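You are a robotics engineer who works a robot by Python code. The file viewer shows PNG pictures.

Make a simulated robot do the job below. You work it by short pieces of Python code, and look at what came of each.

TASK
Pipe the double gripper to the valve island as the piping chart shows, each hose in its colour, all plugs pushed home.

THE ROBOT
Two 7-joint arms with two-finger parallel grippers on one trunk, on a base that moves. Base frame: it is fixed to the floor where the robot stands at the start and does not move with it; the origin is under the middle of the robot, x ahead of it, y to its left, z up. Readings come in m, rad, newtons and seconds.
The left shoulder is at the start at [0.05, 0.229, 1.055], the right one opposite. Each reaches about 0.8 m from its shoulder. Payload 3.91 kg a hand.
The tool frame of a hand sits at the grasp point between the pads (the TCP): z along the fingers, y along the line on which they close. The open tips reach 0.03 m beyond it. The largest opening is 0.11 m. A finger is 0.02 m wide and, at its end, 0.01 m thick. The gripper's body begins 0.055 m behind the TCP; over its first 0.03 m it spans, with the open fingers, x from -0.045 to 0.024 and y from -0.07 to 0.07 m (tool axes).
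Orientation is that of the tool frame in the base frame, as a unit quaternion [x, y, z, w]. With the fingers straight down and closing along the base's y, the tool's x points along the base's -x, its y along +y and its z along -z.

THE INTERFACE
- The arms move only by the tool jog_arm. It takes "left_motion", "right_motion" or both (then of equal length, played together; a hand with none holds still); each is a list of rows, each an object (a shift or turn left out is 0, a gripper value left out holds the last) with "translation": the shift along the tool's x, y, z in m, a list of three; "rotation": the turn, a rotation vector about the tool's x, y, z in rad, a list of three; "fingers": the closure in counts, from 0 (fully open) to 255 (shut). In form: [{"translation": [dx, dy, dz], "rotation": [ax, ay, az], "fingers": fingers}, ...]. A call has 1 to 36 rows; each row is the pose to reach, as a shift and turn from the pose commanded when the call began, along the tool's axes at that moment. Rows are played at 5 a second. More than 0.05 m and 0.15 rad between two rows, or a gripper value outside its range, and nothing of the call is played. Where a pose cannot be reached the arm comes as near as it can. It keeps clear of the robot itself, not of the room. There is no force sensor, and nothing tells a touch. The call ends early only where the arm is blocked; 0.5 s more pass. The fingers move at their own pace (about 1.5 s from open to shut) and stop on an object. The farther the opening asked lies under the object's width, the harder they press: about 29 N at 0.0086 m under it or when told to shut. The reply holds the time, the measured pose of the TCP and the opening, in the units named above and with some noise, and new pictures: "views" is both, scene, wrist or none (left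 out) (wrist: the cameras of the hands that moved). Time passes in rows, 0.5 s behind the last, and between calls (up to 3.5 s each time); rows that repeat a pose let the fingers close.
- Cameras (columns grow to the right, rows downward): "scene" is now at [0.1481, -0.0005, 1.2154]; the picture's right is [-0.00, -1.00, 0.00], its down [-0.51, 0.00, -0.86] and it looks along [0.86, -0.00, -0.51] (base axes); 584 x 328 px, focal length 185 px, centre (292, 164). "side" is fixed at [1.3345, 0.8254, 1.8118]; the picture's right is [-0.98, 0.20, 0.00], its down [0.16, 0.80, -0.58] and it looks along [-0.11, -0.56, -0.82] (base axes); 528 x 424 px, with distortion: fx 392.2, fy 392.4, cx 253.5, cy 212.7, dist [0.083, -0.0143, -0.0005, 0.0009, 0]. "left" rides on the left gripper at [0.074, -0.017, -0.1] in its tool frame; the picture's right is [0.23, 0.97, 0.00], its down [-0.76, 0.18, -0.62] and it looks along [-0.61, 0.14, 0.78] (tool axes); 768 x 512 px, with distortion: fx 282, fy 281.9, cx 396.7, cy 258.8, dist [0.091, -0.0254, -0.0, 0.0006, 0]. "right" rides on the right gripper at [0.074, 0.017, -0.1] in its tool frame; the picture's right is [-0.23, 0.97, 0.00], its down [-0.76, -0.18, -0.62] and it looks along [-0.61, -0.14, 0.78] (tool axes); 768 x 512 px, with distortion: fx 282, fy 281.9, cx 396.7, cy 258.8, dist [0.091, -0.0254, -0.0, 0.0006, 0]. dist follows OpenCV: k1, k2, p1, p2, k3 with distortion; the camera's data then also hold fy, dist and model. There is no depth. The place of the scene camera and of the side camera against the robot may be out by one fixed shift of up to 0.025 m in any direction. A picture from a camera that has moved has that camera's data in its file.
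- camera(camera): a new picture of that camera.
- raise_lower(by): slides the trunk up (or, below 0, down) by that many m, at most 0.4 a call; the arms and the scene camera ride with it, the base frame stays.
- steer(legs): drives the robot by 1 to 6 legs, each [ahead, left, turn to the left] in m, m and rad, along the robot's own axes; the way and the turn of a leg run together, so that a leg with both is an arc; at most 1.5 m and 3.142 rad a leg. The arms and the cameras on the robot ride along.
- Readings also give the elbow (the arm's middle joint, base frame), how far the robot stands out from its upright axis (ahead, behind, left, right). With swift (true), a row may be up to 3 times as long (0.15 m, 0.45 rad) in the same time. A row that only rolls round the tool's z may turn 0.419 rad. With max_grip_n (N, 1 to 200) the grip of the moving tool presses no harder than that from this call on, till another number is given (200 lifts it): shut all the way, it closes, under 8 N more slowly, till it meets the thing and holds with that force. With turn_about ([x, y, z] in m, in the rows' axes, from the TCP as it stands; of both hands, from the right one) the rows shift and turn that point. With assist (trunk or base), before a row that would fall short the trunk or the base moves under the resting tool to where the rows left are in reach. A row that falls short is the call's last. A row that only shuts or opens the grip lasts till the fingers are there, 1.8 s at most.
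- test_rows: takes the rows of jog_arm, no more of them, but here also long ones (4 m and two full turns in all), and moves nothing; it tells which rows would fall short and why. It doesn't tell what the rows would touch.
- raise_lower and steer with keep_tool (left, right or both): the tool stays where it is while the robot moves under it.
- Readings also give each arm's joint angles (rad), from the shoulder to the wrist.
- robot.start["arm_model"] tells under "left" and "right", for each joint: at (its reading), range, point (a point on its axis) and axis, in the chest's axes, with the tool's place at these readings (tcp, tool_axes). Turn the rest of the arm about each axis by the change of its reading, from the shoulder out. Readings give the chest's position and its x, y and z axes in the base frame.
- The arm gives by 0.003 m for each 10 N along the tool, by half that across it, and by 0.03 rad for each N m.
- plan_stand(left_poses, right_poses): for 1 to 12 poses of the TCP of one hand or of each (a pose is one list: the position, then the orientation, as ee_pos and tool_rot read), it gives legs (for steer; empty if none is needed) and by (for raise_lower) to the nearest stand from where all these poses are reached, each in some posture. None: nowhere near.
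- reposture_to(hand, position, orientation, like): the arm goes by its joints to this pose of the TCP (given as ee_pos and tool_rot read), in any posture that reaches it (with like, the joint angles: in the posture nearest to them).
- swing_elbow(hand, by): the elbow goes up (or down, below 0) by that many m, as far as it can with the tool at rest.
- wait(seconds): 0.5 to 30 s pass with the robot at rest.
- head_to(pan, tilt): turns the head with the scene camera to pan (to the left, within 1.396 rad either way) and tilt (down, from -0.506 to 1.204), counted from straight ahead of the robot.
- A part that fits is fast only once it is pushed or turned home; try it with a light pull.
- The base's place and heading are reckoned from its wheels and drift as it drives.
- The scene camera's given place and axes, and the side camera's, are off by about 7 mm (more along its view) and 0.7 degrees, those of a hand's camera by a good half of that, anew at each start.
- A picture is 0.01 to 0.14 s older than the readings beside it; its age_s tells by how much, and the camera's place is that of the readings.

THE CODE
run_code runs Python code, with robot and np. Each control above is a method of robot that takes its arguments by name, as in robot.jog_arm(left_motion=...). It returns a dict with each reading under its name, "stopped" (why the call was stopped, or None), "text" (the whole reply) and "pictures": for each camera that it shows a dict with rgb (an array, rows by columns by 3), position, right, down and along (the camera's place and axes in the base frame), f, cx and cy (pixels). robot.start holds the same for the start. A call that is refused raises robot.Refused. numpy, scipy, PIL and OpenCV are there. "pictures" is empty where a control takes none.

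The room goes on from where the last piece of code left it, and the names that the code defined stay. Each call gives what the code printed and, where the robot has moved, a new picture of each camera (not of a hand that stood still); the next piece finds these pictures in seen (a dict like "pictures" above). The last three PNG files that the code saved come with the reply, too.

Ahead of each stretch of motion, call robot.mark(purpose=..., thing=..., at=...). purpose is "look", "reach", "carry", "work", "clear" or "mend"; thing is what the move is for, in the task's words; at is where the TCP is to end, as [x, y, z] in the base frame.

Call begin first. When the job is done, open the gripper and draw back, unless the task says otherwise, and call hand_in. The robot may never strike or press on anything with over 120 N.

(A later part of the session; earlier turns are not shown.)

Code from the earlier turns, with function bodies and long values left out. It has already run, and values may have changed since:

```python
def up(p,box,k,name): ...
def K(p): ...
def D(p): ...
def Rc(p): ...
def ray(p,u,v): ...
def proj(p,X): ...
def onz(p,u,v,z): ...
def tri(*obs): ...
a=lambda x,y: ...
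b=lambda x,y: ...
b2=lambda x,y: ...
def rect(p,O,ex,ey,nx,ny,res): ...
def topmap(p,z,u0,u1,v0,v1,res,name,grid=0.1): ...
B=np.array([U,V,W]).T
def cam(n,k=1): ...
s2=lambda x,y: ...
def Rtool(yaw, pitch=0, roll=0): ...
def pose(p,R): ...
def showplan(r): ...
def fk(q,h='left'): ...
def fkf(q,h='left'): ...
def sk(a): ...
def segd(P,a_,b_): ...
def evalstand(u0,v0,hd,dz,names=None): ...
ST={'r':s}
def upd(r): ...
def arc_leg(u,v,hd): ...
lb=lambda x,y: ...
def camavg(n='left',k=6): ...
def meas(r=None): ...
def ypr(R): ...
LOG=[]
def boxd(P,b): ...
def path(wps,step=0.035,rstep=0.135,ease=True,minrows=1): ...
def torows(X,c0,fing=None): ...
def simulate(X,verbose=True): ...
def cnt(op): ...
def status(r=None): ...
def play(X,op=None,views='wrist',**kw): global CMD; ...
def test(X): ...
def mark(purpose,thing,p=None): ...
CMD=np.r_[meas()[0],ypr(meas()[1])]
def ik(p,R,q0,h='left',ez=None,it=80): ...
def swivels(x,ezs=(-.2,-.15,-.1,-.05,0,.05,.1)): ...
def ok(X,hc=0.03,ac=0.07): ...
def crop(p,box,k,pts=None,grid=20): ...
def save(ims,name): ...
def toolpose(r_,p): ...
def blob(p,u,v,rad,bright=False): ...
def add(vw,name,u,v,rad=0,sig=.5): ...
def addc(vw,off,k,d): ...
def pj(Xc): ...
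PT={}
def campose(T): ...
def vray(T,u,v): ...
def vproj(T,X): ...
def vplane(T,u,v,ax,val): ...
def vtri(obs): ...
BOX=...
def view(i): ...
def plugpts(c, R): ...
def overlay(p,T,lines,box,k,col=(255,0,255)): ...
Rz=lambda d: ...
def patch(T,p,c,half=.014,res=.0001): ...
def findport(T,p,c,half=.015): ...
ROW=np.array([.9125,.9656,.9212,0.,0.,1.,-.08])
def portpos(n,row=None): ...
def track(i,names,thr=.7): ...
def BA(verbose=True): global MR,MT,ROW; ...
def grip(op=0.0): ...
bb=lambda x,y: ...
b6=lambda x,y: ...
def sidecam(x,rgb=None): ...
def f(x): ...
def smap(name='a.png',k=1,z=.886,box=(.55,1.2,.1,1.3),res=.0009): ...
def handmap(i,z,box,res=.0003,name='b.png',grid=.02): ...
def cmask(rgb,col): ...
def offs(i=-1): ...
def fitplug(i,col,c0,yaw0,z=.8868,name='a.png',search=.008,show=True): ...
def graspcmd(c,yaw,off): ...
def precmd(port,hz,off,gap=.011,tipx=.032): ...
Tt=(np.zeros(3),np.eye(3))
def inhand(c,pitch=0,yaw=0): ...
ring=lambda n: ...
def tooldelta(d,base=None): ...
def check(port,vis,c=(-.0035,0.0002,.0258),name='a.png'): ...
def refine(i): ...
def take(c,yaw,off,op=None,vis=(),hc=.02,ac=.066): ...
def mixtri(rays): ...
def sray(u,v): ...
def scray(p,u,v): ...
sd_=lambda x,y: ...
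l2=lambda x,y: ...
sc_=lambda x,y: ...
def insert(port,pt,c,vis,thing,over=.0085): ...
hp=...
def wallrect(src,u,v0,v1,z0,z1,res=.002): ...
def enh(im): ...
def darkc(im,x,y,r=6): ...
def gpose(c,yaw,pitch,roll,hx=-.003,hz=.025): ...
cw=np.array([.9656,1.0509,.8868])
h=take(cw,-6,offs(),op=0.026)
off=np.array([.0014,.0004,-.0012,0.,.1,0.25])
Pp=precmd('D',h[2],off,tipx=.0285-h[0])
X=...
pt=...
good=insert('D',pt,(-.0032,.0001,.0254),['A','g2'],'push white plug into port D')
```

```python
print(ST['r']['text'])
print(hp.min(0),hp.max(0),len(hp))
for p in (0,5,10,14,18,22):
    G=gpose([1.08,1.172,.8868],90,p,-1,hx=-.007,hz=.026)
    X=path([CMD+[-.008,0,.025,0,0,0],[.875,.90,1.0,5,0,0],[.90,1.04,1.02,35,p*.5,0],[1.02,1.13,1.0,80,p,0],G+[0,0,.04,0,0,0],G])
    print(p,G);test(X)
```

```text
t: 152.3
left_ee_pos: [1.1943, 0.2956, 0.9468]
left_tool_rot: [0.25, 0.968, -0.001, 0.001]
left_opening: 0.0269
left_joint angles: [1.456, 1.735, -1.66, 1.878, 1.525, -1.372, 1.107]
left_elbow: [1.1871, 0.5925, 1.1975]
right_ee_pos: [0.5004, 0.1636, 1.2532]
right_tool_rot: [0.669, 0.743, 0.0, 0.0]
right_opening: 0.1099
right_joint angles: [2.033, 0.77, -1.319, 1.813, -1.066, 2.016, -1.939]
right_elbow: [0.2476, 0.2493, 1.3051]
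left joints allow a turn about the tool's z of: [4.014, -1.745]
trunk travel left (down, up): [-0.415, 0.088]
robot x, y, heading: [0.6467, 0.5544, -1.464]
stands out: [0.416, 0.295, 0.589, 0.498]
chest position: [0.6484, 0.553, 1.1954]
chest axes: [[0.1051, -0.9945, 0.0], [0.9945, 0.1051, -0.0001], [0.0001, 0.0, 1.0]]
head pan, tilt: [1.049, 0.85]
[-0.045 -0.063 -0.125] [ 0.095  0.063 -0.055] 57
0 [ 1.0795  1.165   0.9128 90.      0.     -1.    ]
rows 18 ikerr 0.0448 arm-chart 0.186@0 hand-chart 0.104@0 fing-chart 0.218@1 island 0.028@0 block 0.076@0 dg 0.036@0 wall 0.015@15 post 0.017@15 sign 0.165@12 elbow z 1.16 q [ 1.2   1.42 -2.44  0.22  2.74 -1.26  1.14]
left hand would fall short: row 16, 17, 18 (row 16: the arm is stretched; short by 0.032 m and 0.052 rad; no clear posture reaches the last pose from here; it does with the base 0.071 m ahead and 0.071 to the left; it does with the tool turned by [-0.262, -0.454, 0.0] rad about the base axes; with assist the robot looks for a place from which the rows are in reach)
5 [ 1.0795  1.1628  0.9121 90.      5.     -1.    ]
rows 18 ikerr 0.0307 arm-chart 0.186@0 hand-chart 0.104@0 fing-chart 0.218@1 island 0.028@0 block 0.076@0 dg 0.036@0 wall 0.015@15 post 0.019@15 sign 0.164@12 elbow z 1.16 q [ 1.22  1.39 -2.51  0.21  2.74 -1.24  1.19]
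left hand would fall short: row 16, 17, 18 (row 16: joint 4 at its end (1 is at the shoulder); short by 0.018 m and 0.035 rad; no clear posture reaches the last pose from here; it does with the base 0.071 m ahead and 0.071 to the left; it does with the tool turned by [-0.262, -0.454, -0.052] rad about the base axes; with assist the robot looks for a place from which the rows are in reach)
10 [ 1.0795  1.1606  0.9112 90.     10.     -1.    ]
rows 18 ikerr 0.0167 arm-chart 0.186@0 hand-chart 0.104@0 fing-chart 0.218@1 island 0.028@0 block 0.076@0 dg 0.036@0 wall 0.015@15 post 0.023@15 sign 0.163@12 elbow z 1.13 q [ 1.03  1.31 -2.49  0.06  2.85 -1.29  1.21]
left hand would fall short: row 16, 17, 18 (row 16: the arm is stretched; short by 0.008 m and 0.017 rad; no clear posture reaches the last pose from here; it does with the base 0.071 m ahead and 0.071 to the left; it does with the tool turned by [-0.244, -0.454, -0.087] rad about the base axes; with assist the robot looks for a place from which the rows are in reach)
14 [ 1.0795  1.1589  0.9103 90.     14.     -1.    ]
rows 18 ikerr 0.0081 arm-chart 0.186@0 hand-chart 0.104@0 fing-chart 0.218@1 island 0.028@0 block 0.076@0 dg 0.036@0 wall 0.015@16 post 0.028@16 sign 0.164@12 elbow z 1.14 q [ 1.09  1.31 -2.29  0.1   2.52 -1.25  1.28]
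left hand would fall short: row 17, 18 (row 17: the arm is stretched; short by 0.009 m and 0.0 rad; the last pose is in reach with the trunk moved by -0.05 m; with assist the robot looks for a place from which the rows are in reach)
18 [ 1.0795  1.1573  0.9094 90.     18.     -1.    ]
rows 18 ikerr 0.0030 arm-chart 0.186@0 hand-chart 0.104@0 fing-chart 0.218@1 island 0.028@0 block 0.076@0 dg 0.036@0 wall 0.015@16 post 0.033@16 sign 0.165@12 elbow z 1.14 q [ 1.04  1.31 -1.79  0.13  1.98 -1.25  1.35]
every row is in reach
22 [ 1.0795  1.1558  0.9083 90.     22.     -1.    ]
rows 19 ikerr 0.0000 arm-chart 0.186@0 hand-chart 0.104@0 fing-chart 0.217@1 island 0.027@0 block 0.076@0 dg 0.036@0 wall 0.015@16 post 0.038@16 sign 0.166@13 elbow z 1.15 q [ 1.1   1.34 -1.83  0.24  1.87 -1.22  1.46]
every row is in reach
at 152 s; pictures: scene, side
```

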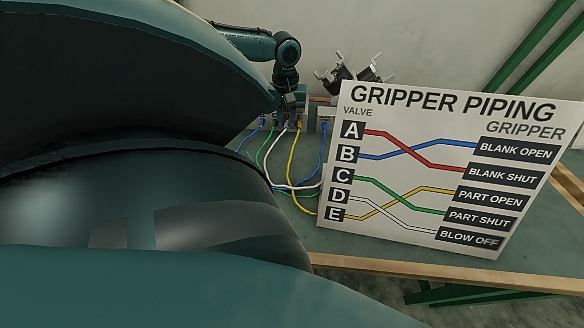

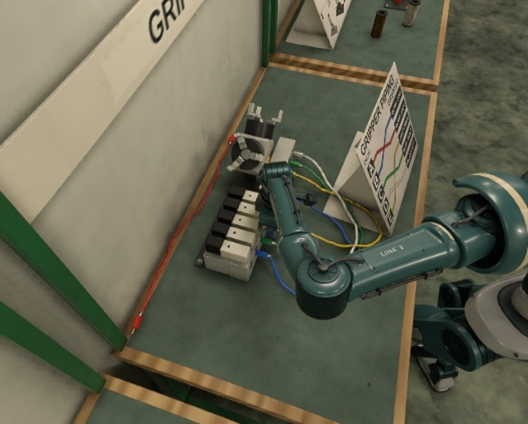

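```python
print(ROW)
import copy
r0=ST['r']
def fake(du,dv):
    r=dict(r0);r['chest position']=list(np.array(r0['chest position'])+B@[du,dv,0]);ST['r']=r
for du,dv in((0,.10),(0,.14),(.02,.14),(0.0,.18)):
    fake(du,dv);print('shift',du,dv)
    for p in (0,6):
        G=gpose([1.08,1.172,.8868],90,p,-1,hx=-.007,hz=.026)
        X=path([[.86,.97,1.0,5,0,0],[.92,1.07,1.02,35,p*.5,0],[1.02,1.13,1.0,80,p,0],G+[0,0,.04,0,0,0],G]);simulate(X)
    X=path([[.86,.82,1.0,0,0,0],[.87,.686,.985,0,0,0],[.895,.686,.947,0,0,0]]);simulate(X)
    X=path([[.86,.9,1.0,0,0,0],[.87,.966,.985,0,0,0],[.895,.966,.947,0,0,0]]);simulate(X)
ST['r']=r0
```

```text
[ 0.9117  0.9662  0.9214 -0.0083  0.0001  0.9997 -0.08  ]
shift 0 0.1
rows 19 ikerr 0.0000 arm-chart 0.194@0 hand-chart 0.117@0 fing-chart 0.233@0 island 0.017@0 block 0.077@0 dg 0.043@0 wall 0.015@17 post 0.017@17 sign 0.165@12 elbow z 1.17 q [ 1.28  1.45 -1.82  0.49  2.03 -1.28  1.5 ]
rows 19 ikerr 0.0000 arm-chart 0.194@0 hand-chart 0.117@0 fing-chart 0.233@0 island 0.017@0 block 0.077@0 dg 0.043@0 wall 0.015@17 post 0.020@17 sign 0.163@13 elbow z 1.18 q [ 1.3   1.46 -1.78  0.58  1.85 -1.27  1.62]
rows 9 ikerr 0.0000 arm-chart 0.123@4 hand-chart 0.034@3 fing-chart 0.128@6 island 0.025@0 block 0.047@8 dg 0.011@8 wall 0.216@8 post 0.374@0 sign 0.263@2 elbow z 1.17 q [ 1.46  0.95 -1.6   1.37  1.53 -1.45  1.37]
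rows 8 ikerr 0.0000 arm-chart 0.189@0 hand-chart 0.109@0 fing-chart 0.217@1 island 0.009@7 block 0.076@0 dg 0.040@0 wall 0.216@7 post 0.273@7 sign 0.263@3 elbow z 1.20 q [ 1.48  1.79 -1.69  1.88  1.53 -1.37  1.04]
shift 0 0.14
rows 19 ikerr 0.0000 arm-chart 0.194@0 hand-chart 0.117@0 fing-chart 0.233@0 island 0.017@0 block 0.077@0 dg 0.043@0 wall 0.015@17 post 0.017@17 sign 0.165@12 elbow z 1.18 q [ 1.34  1.47 -1.78  0.65  1.92 -1.27  1.66]
rows 19 ikerr 0.0000 arm-chart 0.194@0 hand-chart 0.117@0 fing-chart 0.233@0 island 0.017@0 block 0.077@0 dg 0.043@0 wall 0.015@17 post 0.020@17 sign 0.163@13 elbow z 1.18 q [ 1.33  1.46 -1.75  0.7   1.77 -1.29  1.75]
rows 9 ikerr 0.0000 arm-chart 0.123@4 hand-chart 0.034@3 fing-chart 0.128@6 island 0.025@0 block 0.047@8 dg 0.011@8 wall 0.216@8 post 0.374@0 sign 0.263@2 elbow z 1.17 q [ 1.47  0.82 -1.6   1.22  1.54 -1.45  1.35]
rows 8 ikerr 0.0000 arm-chart 0.189@0 hand-chart 0.109@0 fing-chart 0.217@1 island 0.009@7 block 0.076@0 dg 0.040@0 wall 0.216@7 post 0.273@7 sign 0.263@3 elbow z 1.19 q [ 1.48  1.68 -1.67  1.86  1.52 -1.38  1.13]
shift 0.02 0.14
rows 19 ikerr 0.0000 arm-chart 0.194@0 hand-chart 0.117@0 fing-chart 0.233@0 island 0.017@0 block 0.077@0 dg 0.043@0 wall 0.015@17 post 0.017@17 sign 0.165@12 elbow z 1.19 q [ 1.42  1.57 -1.83  0.85  1.85 -1.25  1.76]
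rows 19 ikerr 0.0000 arm-chart 0.194@0 hand-chart 0.117@0 fing-chart 0.233@0 island 0.017@0 block 0.077@0 dg 0.043@0 wall 0.015@17 post 0.020@17 sign 0.163@13 elbow z 1.19 q [ 1.39  1.56 -1.79  0.89  1.71 -1.27  1.85]
rows 9 ikerr 0.0000 arm-chart 0.123@4 hand-chart 0.034@3 fing-chart 0.128@6 island 0.025@0 block 0.047@8 dg 0.011@8 wall 0.216@8 post 0.374@0 sign 0.263@2 elbow z 1.17 q [ 1.47  0.83 -1.6   1.31  1.53 -1.45  1.43]
rows 8 ikerr 0.0000 arm-chart 0.189@0 hand-chart 0.109@0 fing-chart 0.217@1 island 0.009@7 block 0.076@0 dg 0.040@0 wall 0.216@7 post 0.273@7 sign 0.263@3 elbow z 1.20 q [ 1.48  1.71 -1.68  1.94  1.51 -1.38  1.19]
shift 0.0 0.18
rows 19 ikerr 0.0000 arm-chart 0.194@0 hand-chart 0.117@0 fing-chart 0.233@0 island 0.017@0 block 0.077@0 dg 0.043@0 wall 0.015@17 post 0.017@17 sign 0.165@12 elbow z 1.18 q [ 1.36  1.45 -1.75  0.74  1.84 -1.28  1.78]
rows 19 ikerr 0.0000 arm-chart 0.194@0 hand-chart 0.117@0 fing-chart 0.233@0 island 0.017@0 block 0.077@0 dg 0.043@0 wall 0.015@17 post 0.020@17 sign 0.163@13 elbow z 1.18 q [ 1.35  1.42 -1.72  0.77  1.71 -1.31  1.86]
rows 9 ikerr 0.0000 arm-chart 0.122@6 hand-chart 0.034@3 fing-chart 0.128@6 island 0.025@0 block 0.047@8 dg 0.011@8 wall 0.216@8 post 0.374@0 sign 0.263@2 elbow z 1.17 q [ 1.47  0.67 -1.59  1.03  1.55 -1.46  1.31]
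rows 8 ikerr 0.0000 arm-chart 0.189@0 hand-chart 0.109@0 fing-chart 0.217@1 island 0.009@7 block 0.076@0 dg 0.040@0 wall 0.216@7 post 0.273@7 sign 0.263@3 elbow z 1.19 q [ 1.48  1.56 -1.66  1.82  1.52 -1.39  1.21]
at 152 s; pictures: none, as the robot has not moved
```

```python
X=path([CMD+[-.008,0,.025,0,0,0],[.86,.85,1.0,CMD[3],0,0]],step=.03)
assert ok(X,hc=.02)
mark('clear','draw back from the white plug',X[-1]);play(X,views='none')
r_b=ST['r'];p_b,R_b=meas(r_b)
d=B@np.array([0,.14,0]);ax=np.array(r_b['chest axes']);leg=[float(d@ax[0]),float(d@ax[1]),0.0];print(leg)
mark('reach','red hose plug by the wall',CMD+[0,.14,0,0,0,0])
r=upd(robot.steer(legs=[leg]));print(r['text'])
p_a,R_a=meas(r);print(p_a-p_b,ypr(R_a)-ypr(R_b))
```

```text
rows 4 ikerr 0.0000 arm-chart 0.169@3 hand-chart 0.087@3 fing-chart 0.192@3 island 0.022@0 block 0.071@0 dg 0.034@0 wall 0.222@0 post 0.367@0 sign 0.261@1 elbow z 1.20 q [ 1.52  1.82 -1.55  2.03  1.57 -1.54  1.17]
every row is in reach
t 153.4 pos [0.8608 0.8499 0.9994] ypr [0.54 0.11 0.5 ] cmd [0.86   0.85   1.     0.4773 0.     0.    ] open 0.0269 
 q [1.499, 1.813, -1.532, 2.032, 1.566, -1.541, 1.178] elbow [0.7249 1.1167 1.2   ] chest [0.2925 0.802  1.1953] arm-chart 0.174
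  ! left joints allow a turn about the tool's z of [4.189, -1.745]
LOG 78
[-0.11393410328234983, 0.08136654598326543, 0.0]
t: 155.1
left_ee_pos: [1.2379, 0.4376, 0.9978]
left_tool_rot: [0.25, 0.968, 0.004, 0.002]
left_opening: 0.0269
left_joint angles: [1.499, 1.813, -1.532, 2.028, 1.567, -1.541, 1.176]
left_elbow: [1.2498, 0.7377, 1.2016]
right_ee_pos: [0.5692, 0.2889, 1.2533]
right_tool_rot: [0.669, 0.743, 0.0, 0.0]
right_opening: 0.1099
right_joint angles: [2.033, 0.77, -1.319, 1.813, -1.066, 2.018, -1.939]
right_elbow: [0.3154, 0.373, 1.3066]
trunk travel left (down, up): [-0.415, 0.088]
robot x, y, heading: [0.7136, 0.6769, -1.463]
stands out: [0.416, 0.295, 0.588, 0.498]
chest position: [0.7186, 0.678, 1.1954]
chest axes: [[0.1037, -0.9946, 0.0002], [0.9946, 0.1037, -0.0002], [0.0002, 0.0002, 1.0]]
head pan, tilt: [1.049, 0.85]
[ 0.0012  0.1405 -0.0016] [0. 0. 0.]
at 155 s; pictures: scene, right, left, side
```

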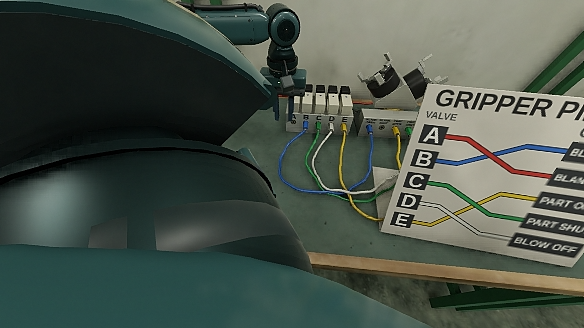

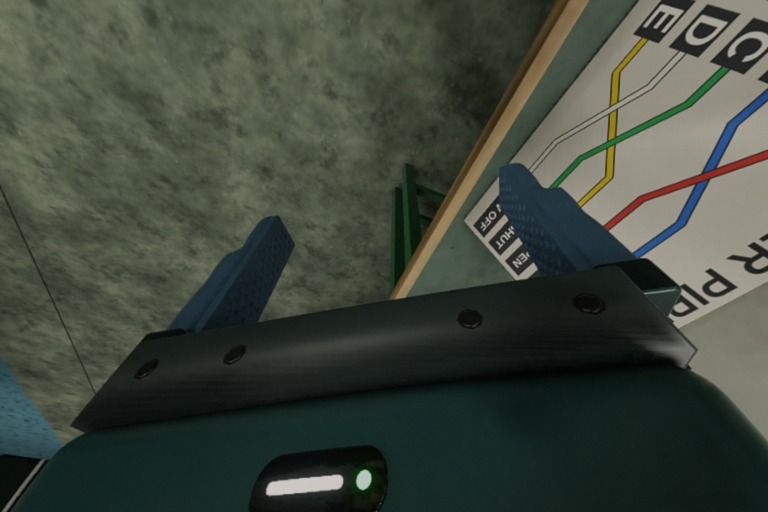

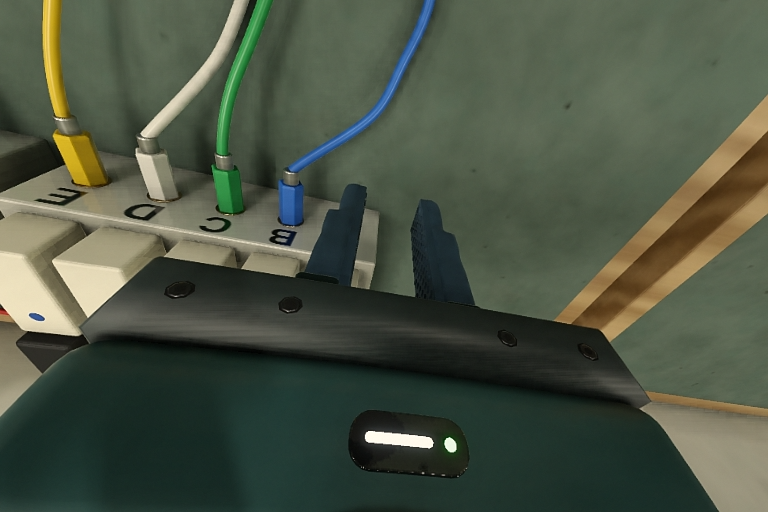

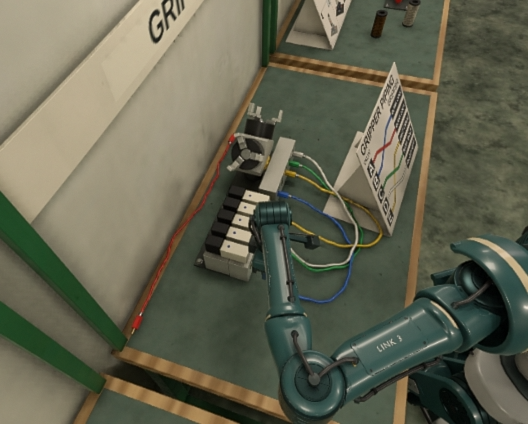

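```python
print(r_b['robot x, y, heading'],r['robot x, y, heading'])
a=np.array(r_b['robot x, y, heading']);b=np.array(r['robot x, y, heading'])
CMD_before=CMD.copy()
CMD=CMD+np.r_[np.r_[b[:2]-a[:2],0]@B,0,0,0];print(CMD)
rr=robot.camera(camera='left');print(rr.keys())
LOG.append(dict(cmd=CMD.copy(),r={k:v for k,v in r.items() if k!='pictures'},pic=rr['pictures']['left']))
i=len(LOG)-1;T,p=view(i);print(offs(i))
L=[]
for n in 'BCDE':
    L+=plugpts(portpos(n)-[.0149,0,0],Rz(0.48))
save(overlay(p,T,L,(40,100,400,260),4),'a.png')
print([k for k in PT])
```

```text
[0.6467, 0.5544, -1.464] [0.7136, 0.6769, -1.463]
[0.8579 0.9896 1.     0.4773 0.     0.    ]
dict_keys(['stopped', 'text', 'taken', 'pictures'])
[ 0.0032  0.0005 -0.0021  0.0038  0.1317  0.476 ]
['A', 'B', 'C', 'E', 'btip', 'dB', 'dC', 'g1', 'g2', 'gtip', 'rtip', 's1', 's2', 's3', 's5', 'ytip', 'cTL', 'D', 'g3', 'g4', 'g5']
at 155 s; pictures: a.png
```

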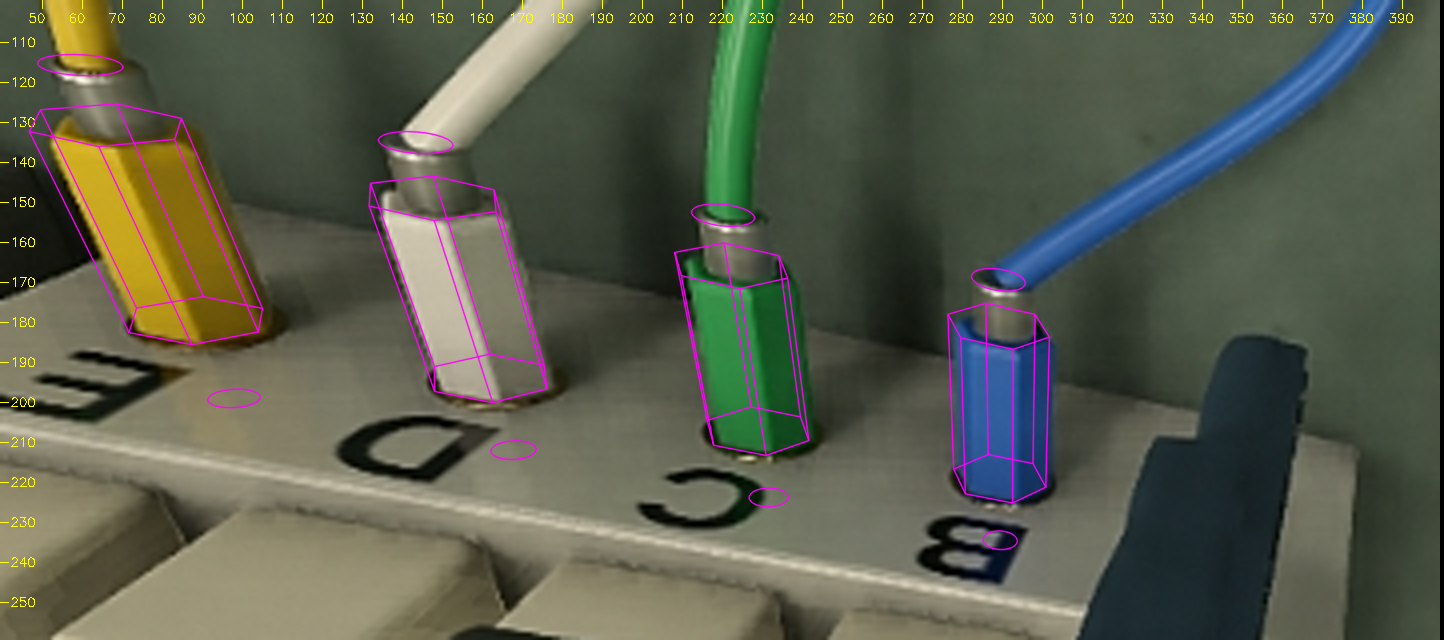

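```python
X=path([[.93,1.08,1.005,35,2,0],[1.025,1.14,.985,78,4,0],[1.062,1.158,.955,90,4,-1]])
assert ok(X,hc=.03)
mark('reach','red hose plug by the wall',X[-1])
play(X,op=np.interp(np.arange(len(X)),[0,2,len(X)-4],[.027,.027,.11]))
i=len(LOG)-1;print(offs(i))
c,yw=fitplug(i,'red',(1.124,1.172),91)
handmap(i,.880,(1.02,1.20,1.05,1.27),res=.0002)
```

```text
rows 13 ikerr 0.0000 arm-chart 0.300@0 hand-chart 0.230@0 fing-chart 0.313@0 island 0.064@0 block 0.222@0 dg 0.170@0 wall 0.032@12 post 0.031@12 sign 0.176@8 elbow z 1.19 q [ 1.44  1.59 -1.65  0.92  1.63 -1.41  1.85]
every row is in reach
t 158.6 pos [1.0656 1.1585 0.9565] ypr [90.02  4.5  -1.16] cmd [ 1.062  1.158  0.955 90.     4.    -1.   ] open 0.1096 
 q [1.353, 1.581, -1.552, 0.899, 1.616, -1.417, 1.843] elbow [0.7691 1.2024 1.189 ] chest [0.2913 0.9438 1.1923] arm-chart 0.377
  ! left joints allow a turn about the tool's z of [4.712, -1.047]
LOG 80
[ 0.003   0.001   0.001   0.0246  0.4636 -0.2216]
red plug [1.125  1.1734 0.8868] yaw 95.4 fit 0.90
at 159 s; pictures: scene, left, side, a.png, b.png
```

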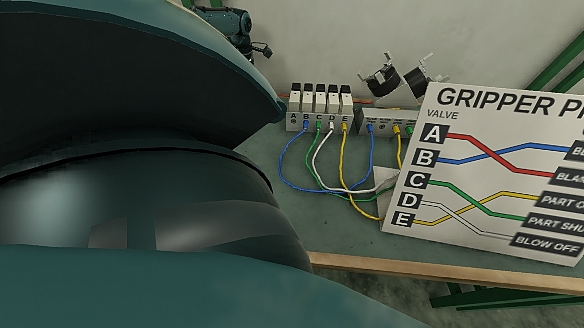

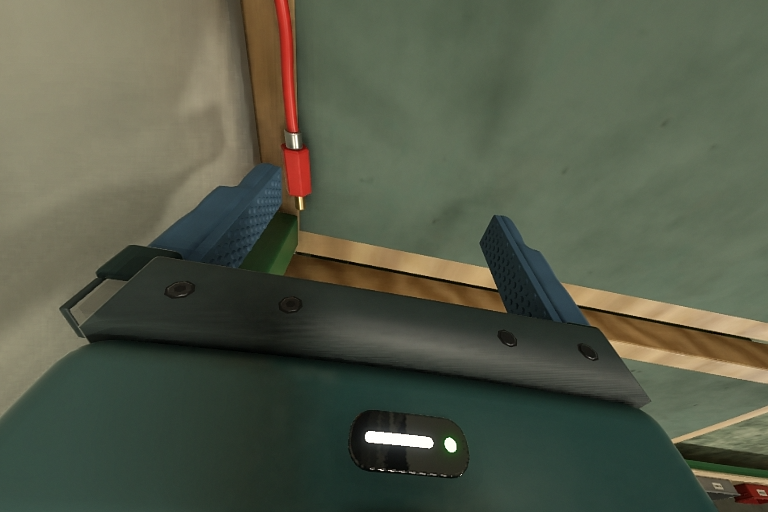

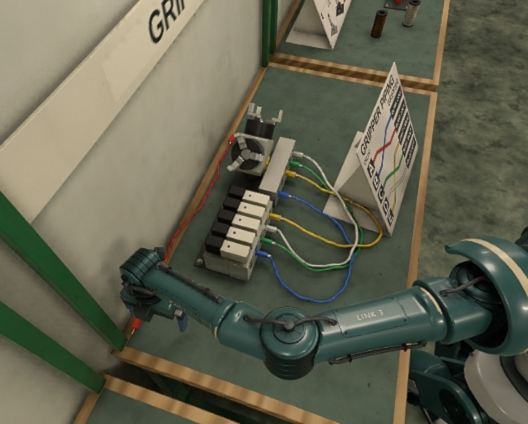

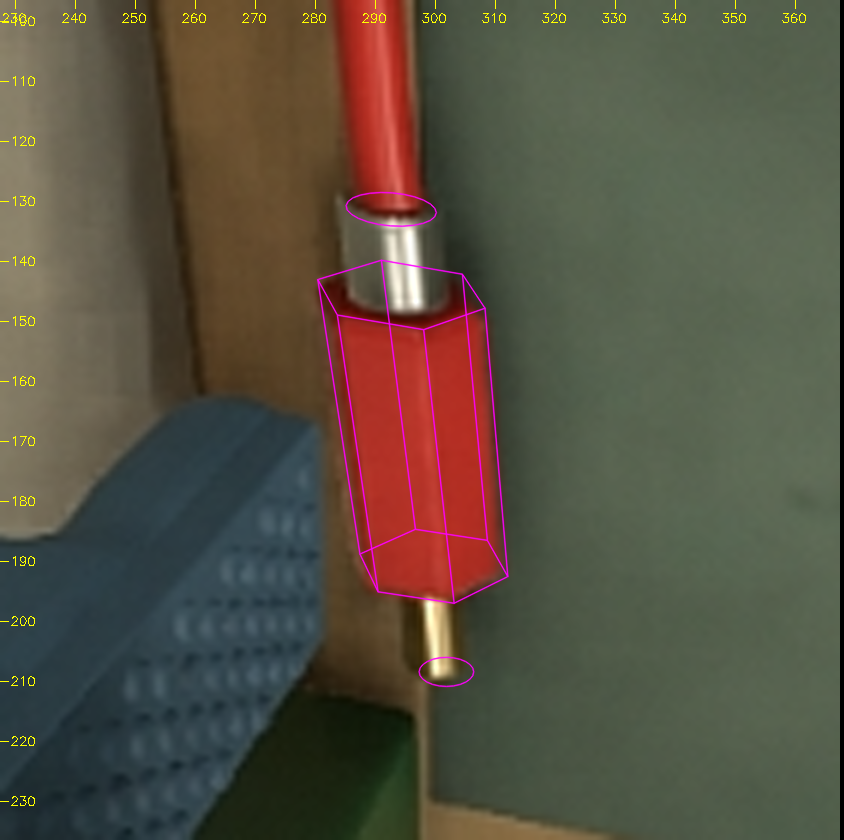

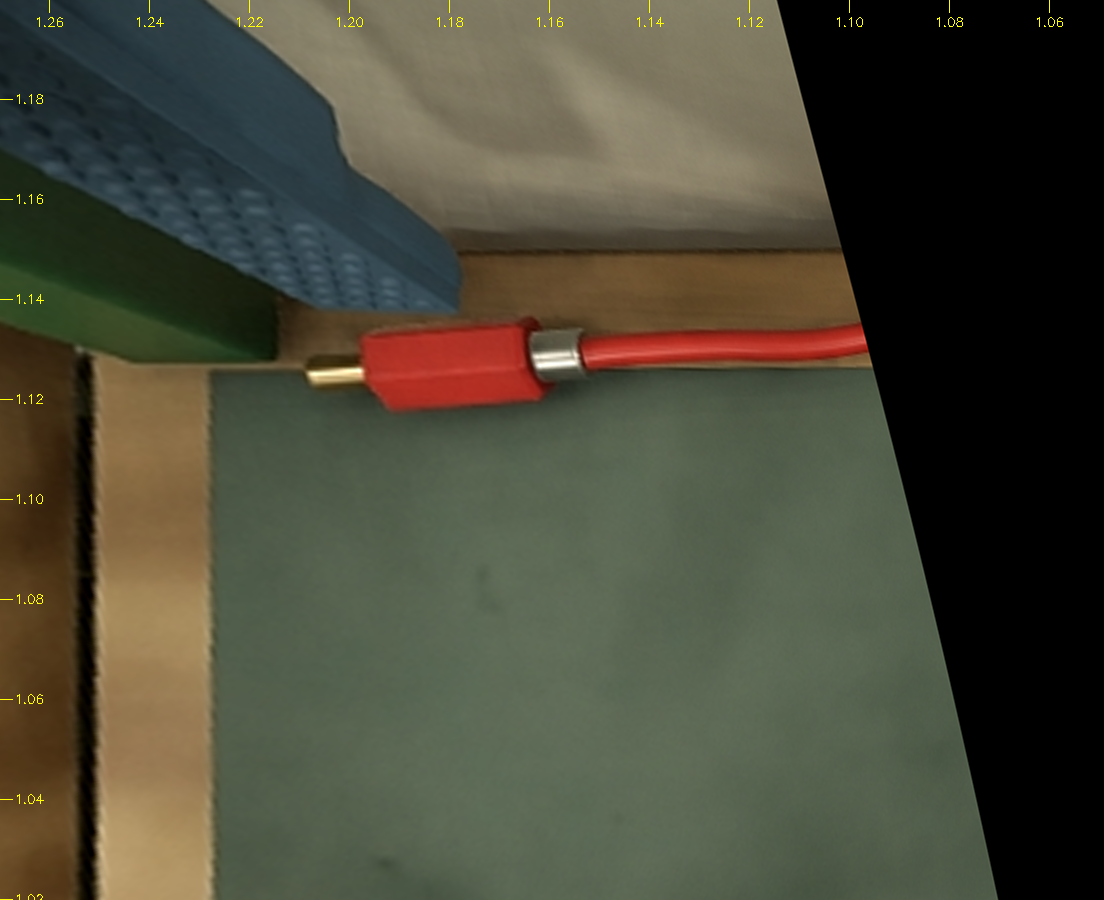

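```python
off=offs(i);Rg=Rtool(92,0,-2)
Pg=np.array([1.1372,1.1665,.8853])-Rg@np.array([0,-.055,.03])
print('TCP',Pg,'near tip outer',Pg+Rg@[0,.065,.03],'carriage',Pg+Rg@[.012,-.07,-.05])
G=np.r_[Pg,92,0,-2]-np.array([.0028,.001,.0008,0,.3,-.2])
X=path([G+[-.0005,-.001,.02,0,.5,0],G],step=.013)
assert ok(X,hc=.03)
mark('reach','red hose plug by the wall',G);play(X)
i=len(LOG)-1;print(offs(i))
c,yw=fitplug(i,'red',(1.125,1.1734),95,search=.003)
T,p=view(i);print('plug in hand',(c-T[0])@T[1],'far tip',T[0]+T[1]@[0,-.055,.03],'near tip',T[0]+T[1]@[0,.065,.03])
```

```text
TCP [1.0812 1.1645 0.9134] near tip outer [1.0173 1.1623 0.8811] carriage [1.1498 1.1549 0.9658]
rows 6 ikerr 0.0000 arm-chart 0.375@5 hand-chart 0.463@0 fing-chart 0.555@0 island 0.086@0 block 0.332@0 dg 0.278@0 wall 0.016@5 post 0.017@5 sign 0.206@0 elbow z 1.18 q [ 1.24  1.49 -1.64  0.7   1.86 -1.27  1.73]
every row is in reach
t 160.3 pos [1.0814 1.1644 0.9136] ypr [91.92  0.21 -1.87] cmd [ 1.0784  1.1635  0.9126 92.     -0.3    -1.8   ] open 0.1096 
 q [1.23, 1.471, -1.634, 0.663, 1.862, -1.269, 1.71] elbow [0.7836 1.1741 1.178 ] chest [0.2909 0.9429 1.1961] arm-chart 0.375
  ! left joints allow a turn about the tool's z of [4.712, -1.222]
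LOG 81
[ 0.0026  0.001   0.0015 -0.0992  0.6037 -0.1426]
red plug [1.1247 1.1729 0.8868] yaw 95.5 fit 0.90
plug in hand [-0.0068 -0.043   0.0288] far tip [1.137  1.1665 0.886 ] near tip [1.0171 1.1626 0.8819]
at 160 s; pictures: scene, left, side, a.png
```

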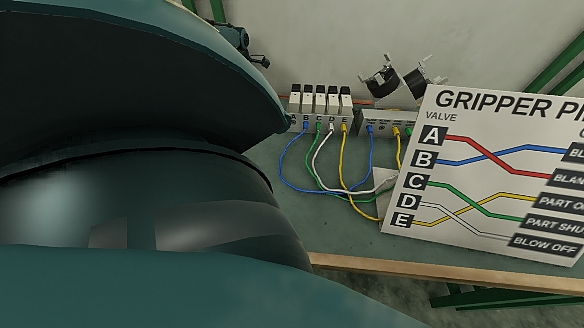

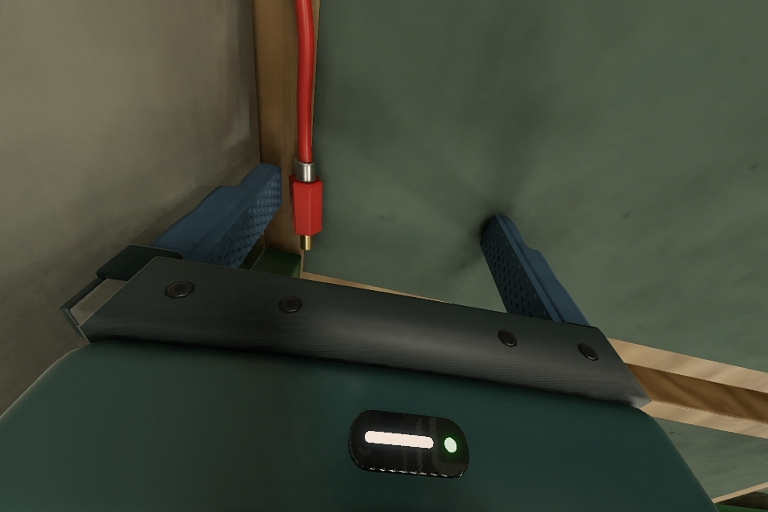

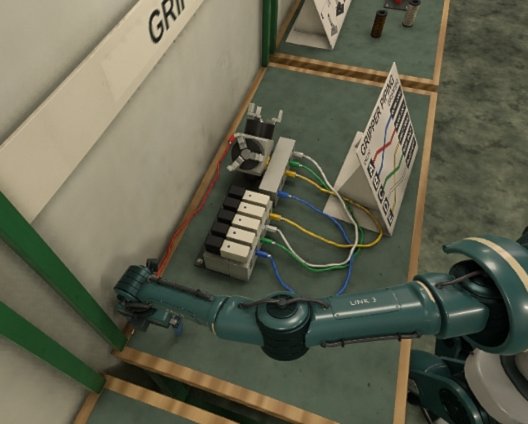

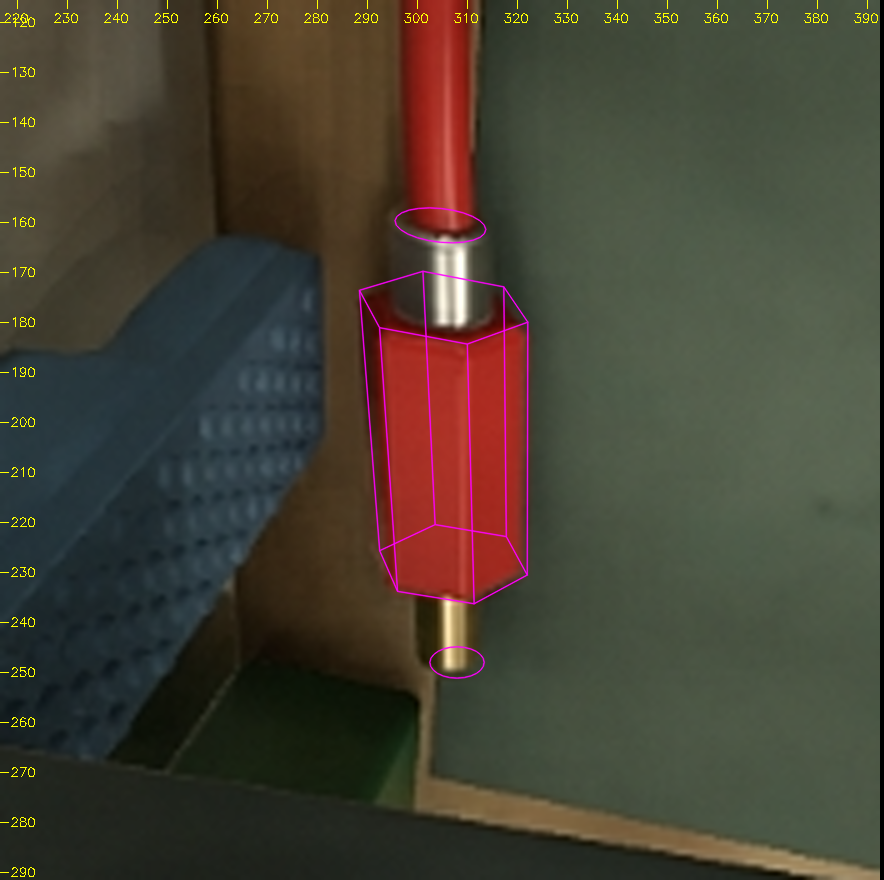

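```python
G0=CMD.copy();G1=G0+[0,.0015,-.0019,6,-.3,1.9]
ts=np.array([.15,.35,.55,.75,.9,1,1,1,1])
X=np.array([G0+(G1-G0)*t for t in ts]);X[0,1]=G0[1]+.0015;X[:,1]=G0[1]+.0015;X[:,3]=G0[3]+6*np.linspace(0,1,len(X))
ops=np.array([.103,.092,.079,.066,.053,.041,.030,.020,0.0])
assert ok(X,hc=.03)
mark('reach','red hose plug by the wall',G1);play(np.vstack([X,X[-1]]),op=np.r_[ops,0.0])
i=len(LOG)-1;T,p=view(i);print(offs(i))
h=(np.array([0,0,.8868-T[0][2]]))@T[1];print(h)
save([crop(p,(345,165,425,295),8),overlay(p,Tt,inhand((-.004,0,h[2])),(345,165,425,295),8)],'a.png')
```

```text
rows 9 ikerr 0.0000 arm-chart 0.373@5 hand-chart 0.488@0 fing-chart 0.580@0 island 0.092@0 block 0.341@0 dg 0.290@0 wall 0.011@8 post 0.008@8 sign 0.241@0 elbow z 1.17 q [ 1.22  1.44 -1.64  0.6   1.91 -1.3   1.77]
every row is in reach
t 162.4 pos [1.0817 1.1666 0.9117] ypr [98.15 -0.13 -0.19] cmd [ 1.0784  1.165   0.9107 98.     -0.6     0.1   ] open 0.015 
 q [1.216, 1.435, -1.628, 0.583, 1.894, -1.306, 1.773] elbow [0.7878 1.1647 1.1736] chest [0.291  0.9428 1.1961] arm-chart 0.373
  ! left joints allow a turn about the tool's z of [4.712, -1.222]
LOG 82
[ 0.0029  0.0014  0.0016  0.1736  0.4953 -0.3279]
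[-0.      0.0001  0.0255]
at 162 s; pictures: scene, left, side, a.png
```

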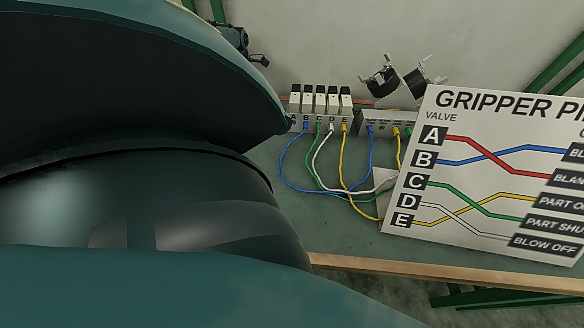

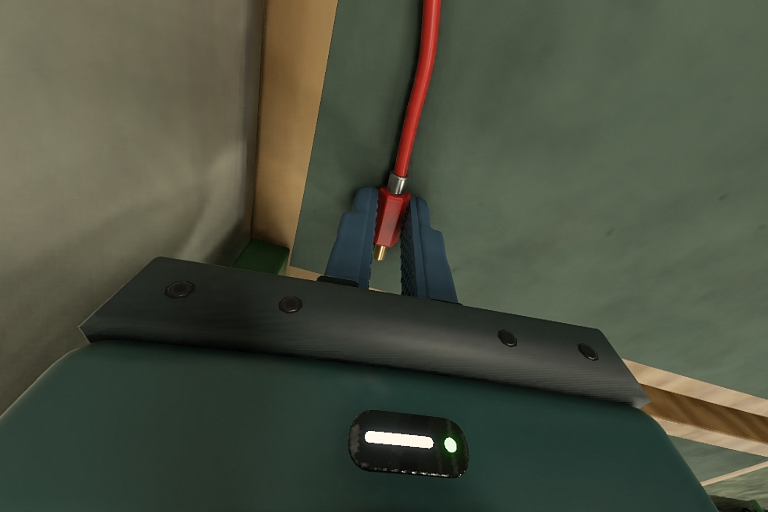

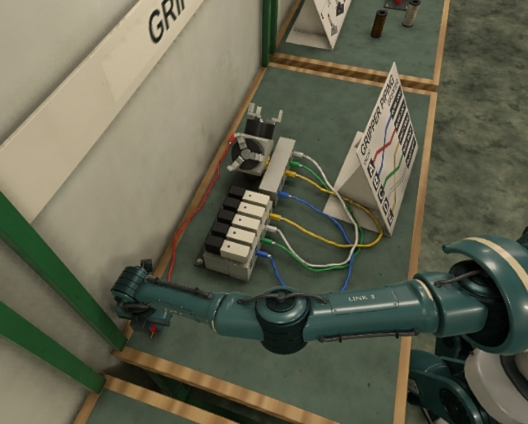

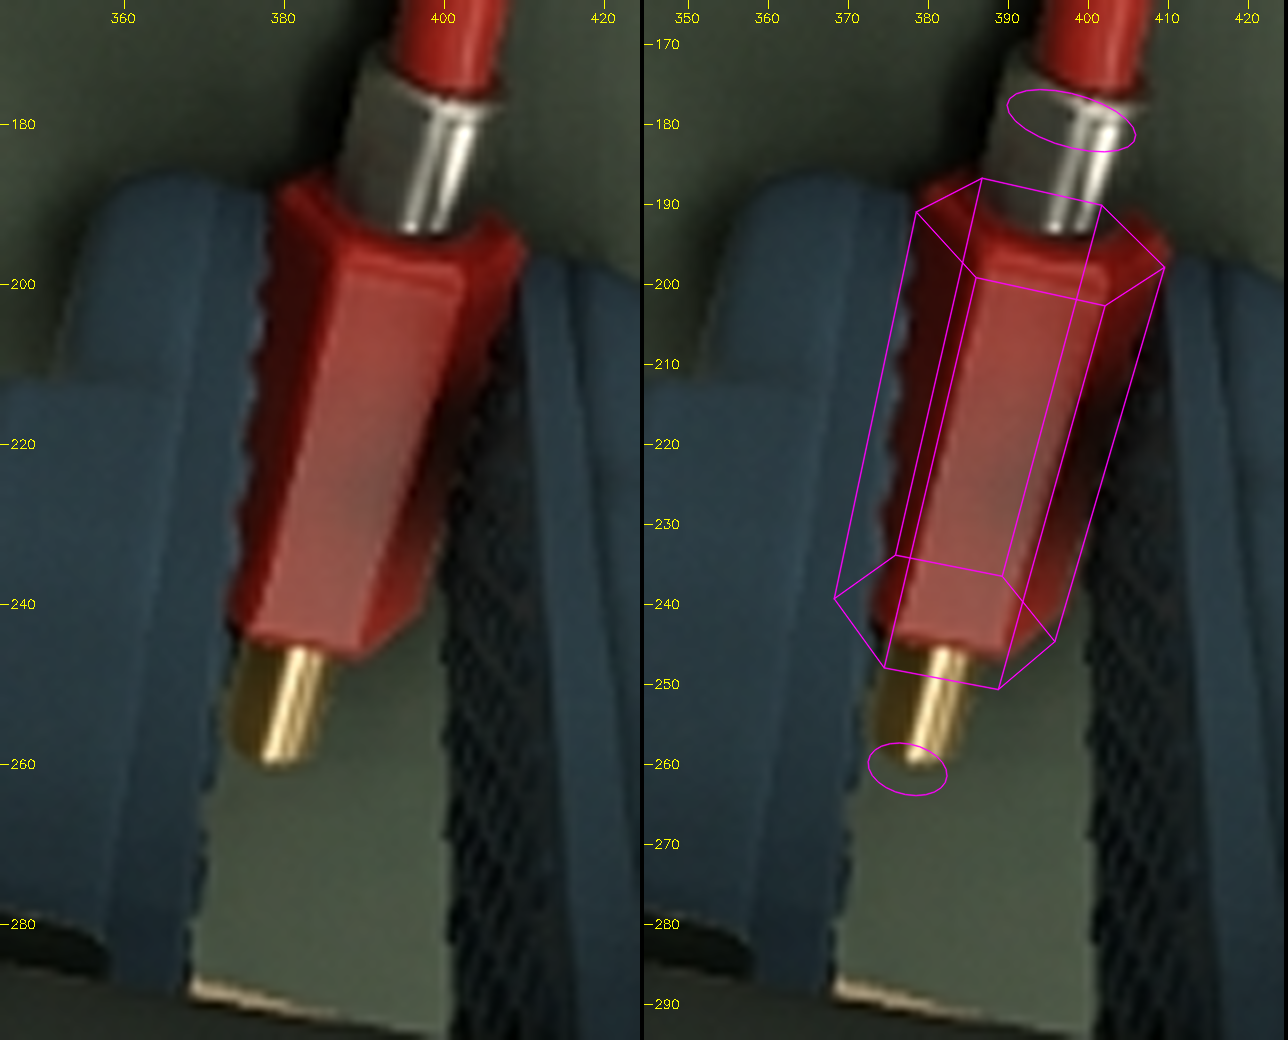

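```python
hred=(-.0017,.0001,.0255)
W_=[[1.066,1.185,.97,94,5,0],[1.03,1.25,1.17,75,30,0],[.965,1.305,1.39,52,52,0],[.84,1.26,1.455,30,52,0]]
X=path(W_,step=.035);print(len(X))
g=ok(X,hc=.03)
X2=path(W_+[[.80,1.06,1.40,10,42,0],[.845,.90,1.20,0,20,0],[.862,.79,1.03,0,3,0],[.862,.70,.985,0,0,0]],step=.045,rstep=.15);test(X2)
if g:
    mark('carry','red hose out from behind the island',X[-1]);play(X)
    smap('a.png',box=(.6,1.2,.5,1.35),res=.0008)
```

```text
21
rows 21 ikerr 0.0000 arm-chart 0.376@0 hand-chart 0.461@7 fing-chart 0.565@4 island 0.100@0 block 0.349@0 dg 0.294@0 wall 0.015@0 post 0.002@2 sign 0.026@7 elbow z 1.32 q [ 1.02  2.34 -0.1   1.6   1.25 -2.    0.7 ]
every row is in reach
rows 34 ikerr 0.0000 arm-chart 0.120@31 hand-chart 0.027@30 fing-chart 0.122@33 island 0.058@33 block 0.085@33 dg 0.044@33 wall 0.016@0 post 0.000@1 sign 0.030@5 elbow z 1.31 q [-1.04  2.48  0.58  1.42  2.15 -1.07  1.34]
every row is in reach
t 167.2 pos [0.84   1.2572 1.4564] ypr [29.34 52.1   0.84] cmd [ 0.84   1.26   1.455 30.    52.     0.   ] open 0.015 
 q [1.007, 2.354, -0.106, 1.602, 1.272, -1.981, 0.714] elbow [0.5863 1.3042 1.3286] chest [0.2909 0.9429 1.1957] arm-chart 0.378
  ! left joints allow a turn about the tool's z of [3.665, -2.269]
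LOG 83
at 167 s; pictures: scene, left, side, a.png
```

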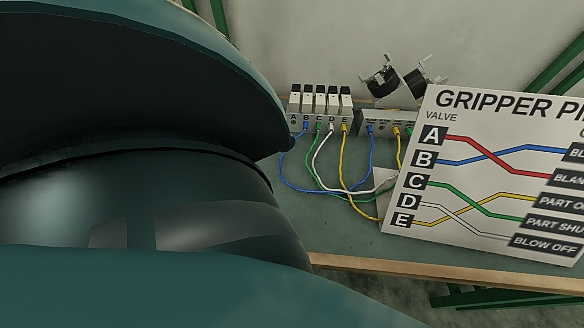

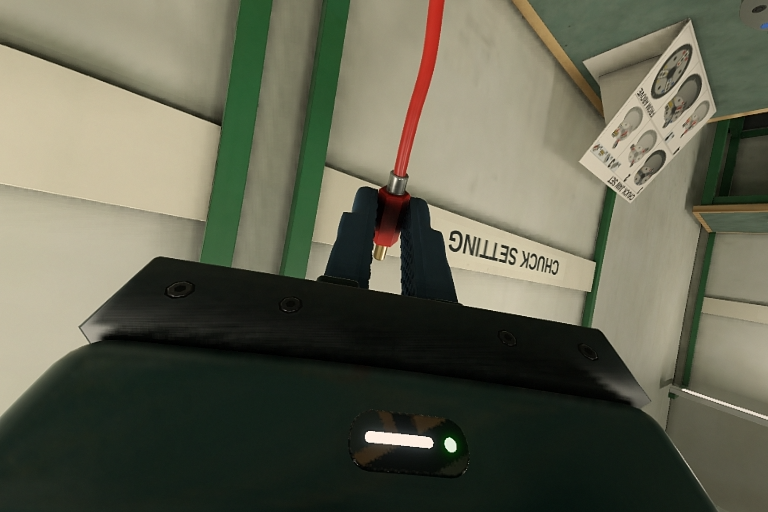

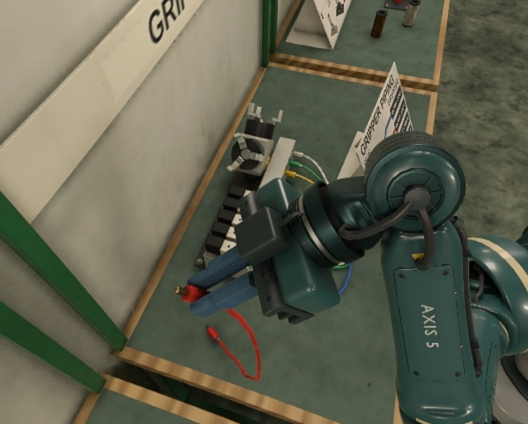

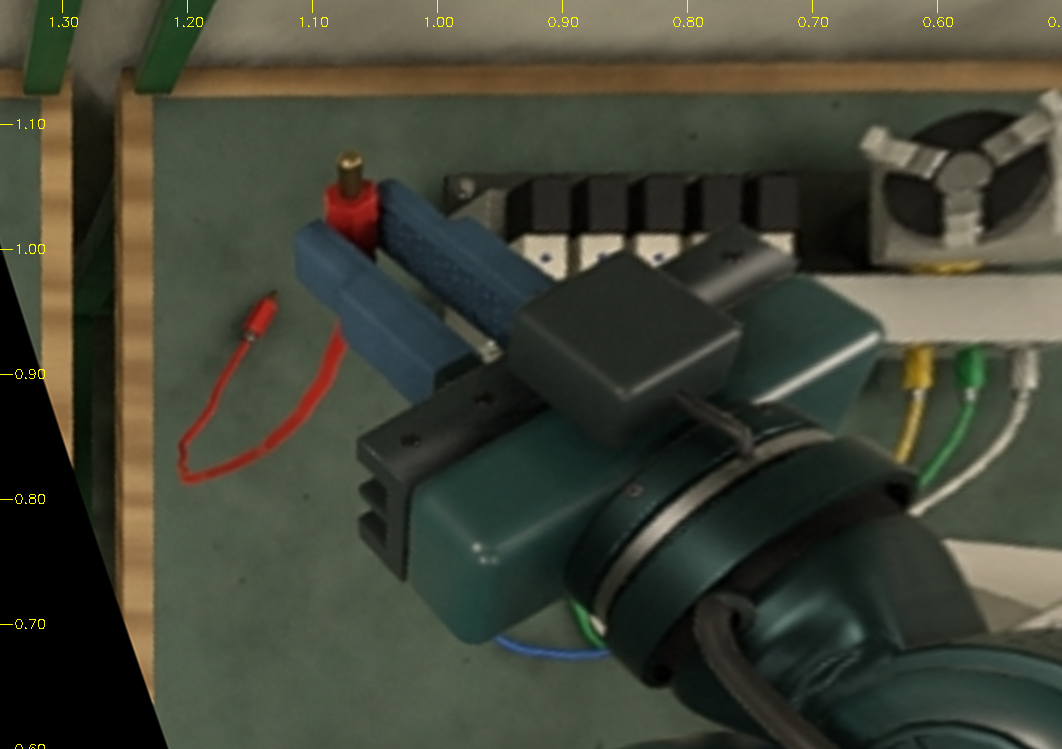

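```python
off=np.array([.003,.0007,-.001,.05,.25,.2])
Pp=precmd('g2',hred[2],off,tipx=.0285-hred[0]);print(Pp)
W_=[[.83,1.11,1.435,15,40,0],[.848,.96,1.34,3,24,0],[.862,.865,1.14,0,8,0],[.864,.80,1.01,0,1,0],[.864,.715,.986,0,0,0],Pp+[-.001,0,.022,0,0,0],Pp]
X=path(W_,step=.035);print(len(X))
o=simulate(X);print(o[:,[1,2,4,6,-1]].round(3));print(robot.test_rows(left_motion=torows(X,CMD))['text'])
swivels(X[-1])
```

```text
[ 0.8698  0.6852  0.9479  0.4273 -0.25   -0.2   ]
26
rows 26 ikerr 0.0000 arm-chart 0.113@25 hand-chart 0.036@21 fing-chart 0.115@25 island 0.043@25 block 0.048@25 dg 0.035@25 wall 0.240@25 post 0.287@0 sign 0.218@14 elbow z 1.29 q [-1.14  2.55  0.56  1.31  2.21 -1.    1.3 ]
[[0.378 0.508 0.5   0.527 1.332]
 [0.378 0.487 0.498 0.514 1.345]
 [0.378 0.466 0.495 0.498 1.355]
 [0.378 0.445 0.492 0.477 1.366]
 [0.378 0.424 0.486 0.456 1.375]
 [0.378 0.403 0.475 0.433 1.382]
 [0.378 0.379 0.462 0.408 1.386]
 [0.378 0.354 0.446 0.382 1.389]
 [0.378 0.329 0.426 0.354 1.391]
 [0.378 0.302 0.405 0.326 1.391]
 [0.358 0.272 0.379 0.294 1.389]
 [0.328 0.242 0.351 0.26  1.384]
 [0.3   0.214 0.322 0.226 1.377]
 [0.272 0.187 0.292 0.193 1.37 ]
 [0.245 0.161 0.26  0.16  1.364]
 [0.22  0.134 0.227 0.129 1.359]
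 [0.196 0.107 0.195 0.099 1.355]
 [0.175 0.085 0.162 0.07  1.35 ]
 [0.16  0.071 0.129 0.053 1.344]
 [0.149 0.058 0.097 0.045 1.337]
 [0.138 0.042 0.071 0.043 1.331]
 [0.127 0.036 0.061 0.042 1.327]
 [0.123 0.04  0.057 0.042 1.32 ]
 [0.122 0.05  0.054 0.04  1.308]
 [0.117 0.062 0.048 0.036 1.293]
 [0.113 0.059 0.043 0.035 1.289]]
every row is in reach
[ 0.8698  0.6852  0.9479  0.4273 -0.25   -0.2   ]
   ez -0.15 [ 0.9   0.59 -0.54  1.31  0.85 -1.92  1.26] elbow [0.77 0.95 1.05] cl 0.111
   ez -0.10 [ 1.09  0.75 -0.95  1.31  1.16 -1.74  1.38] elbow [0.79 0.97 1.1 ] cl 0.116
   ez -0.05 [ 1.33  0.82 -1.36  1.31  1.41 -1.55  1.43] elbow [0.81 0.98 1.15] cl 0.118
   ez 0.00 [ 1.59  0.82 -1.79  1.31  1.64 -1.37  1.44] elbow [0.81 0.97 1.2 ] cl 0.119
   ez 0.05 [ 1.83  0.74 -2.22  1.31  1.9  -1.18  1.4 ] elbow [0.8  0.96 1.25] cl 0.117
   ez 0.10 [ 1.99  0.61 -2.56  1.31  2.18 -1.01  1.31] elbow [0.79 0.93 1.29] cl 0.114
at 169 s; pictures: scene, side
```

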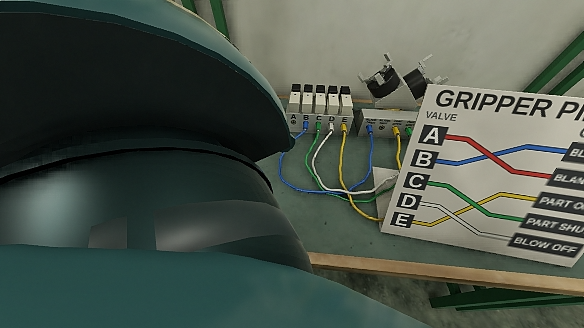

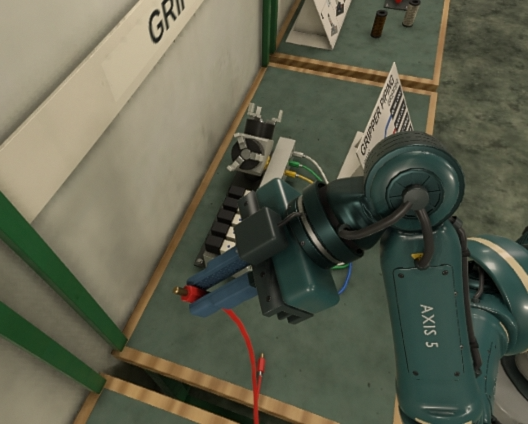

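```python
p=smap('a.png',box=(.6,1.2,.8,1.35),res=.0007)
save(crop(p,(170,270,330,424),6),'b.png')
```

```text
at 169 s; pictures: a.png, b.png
```

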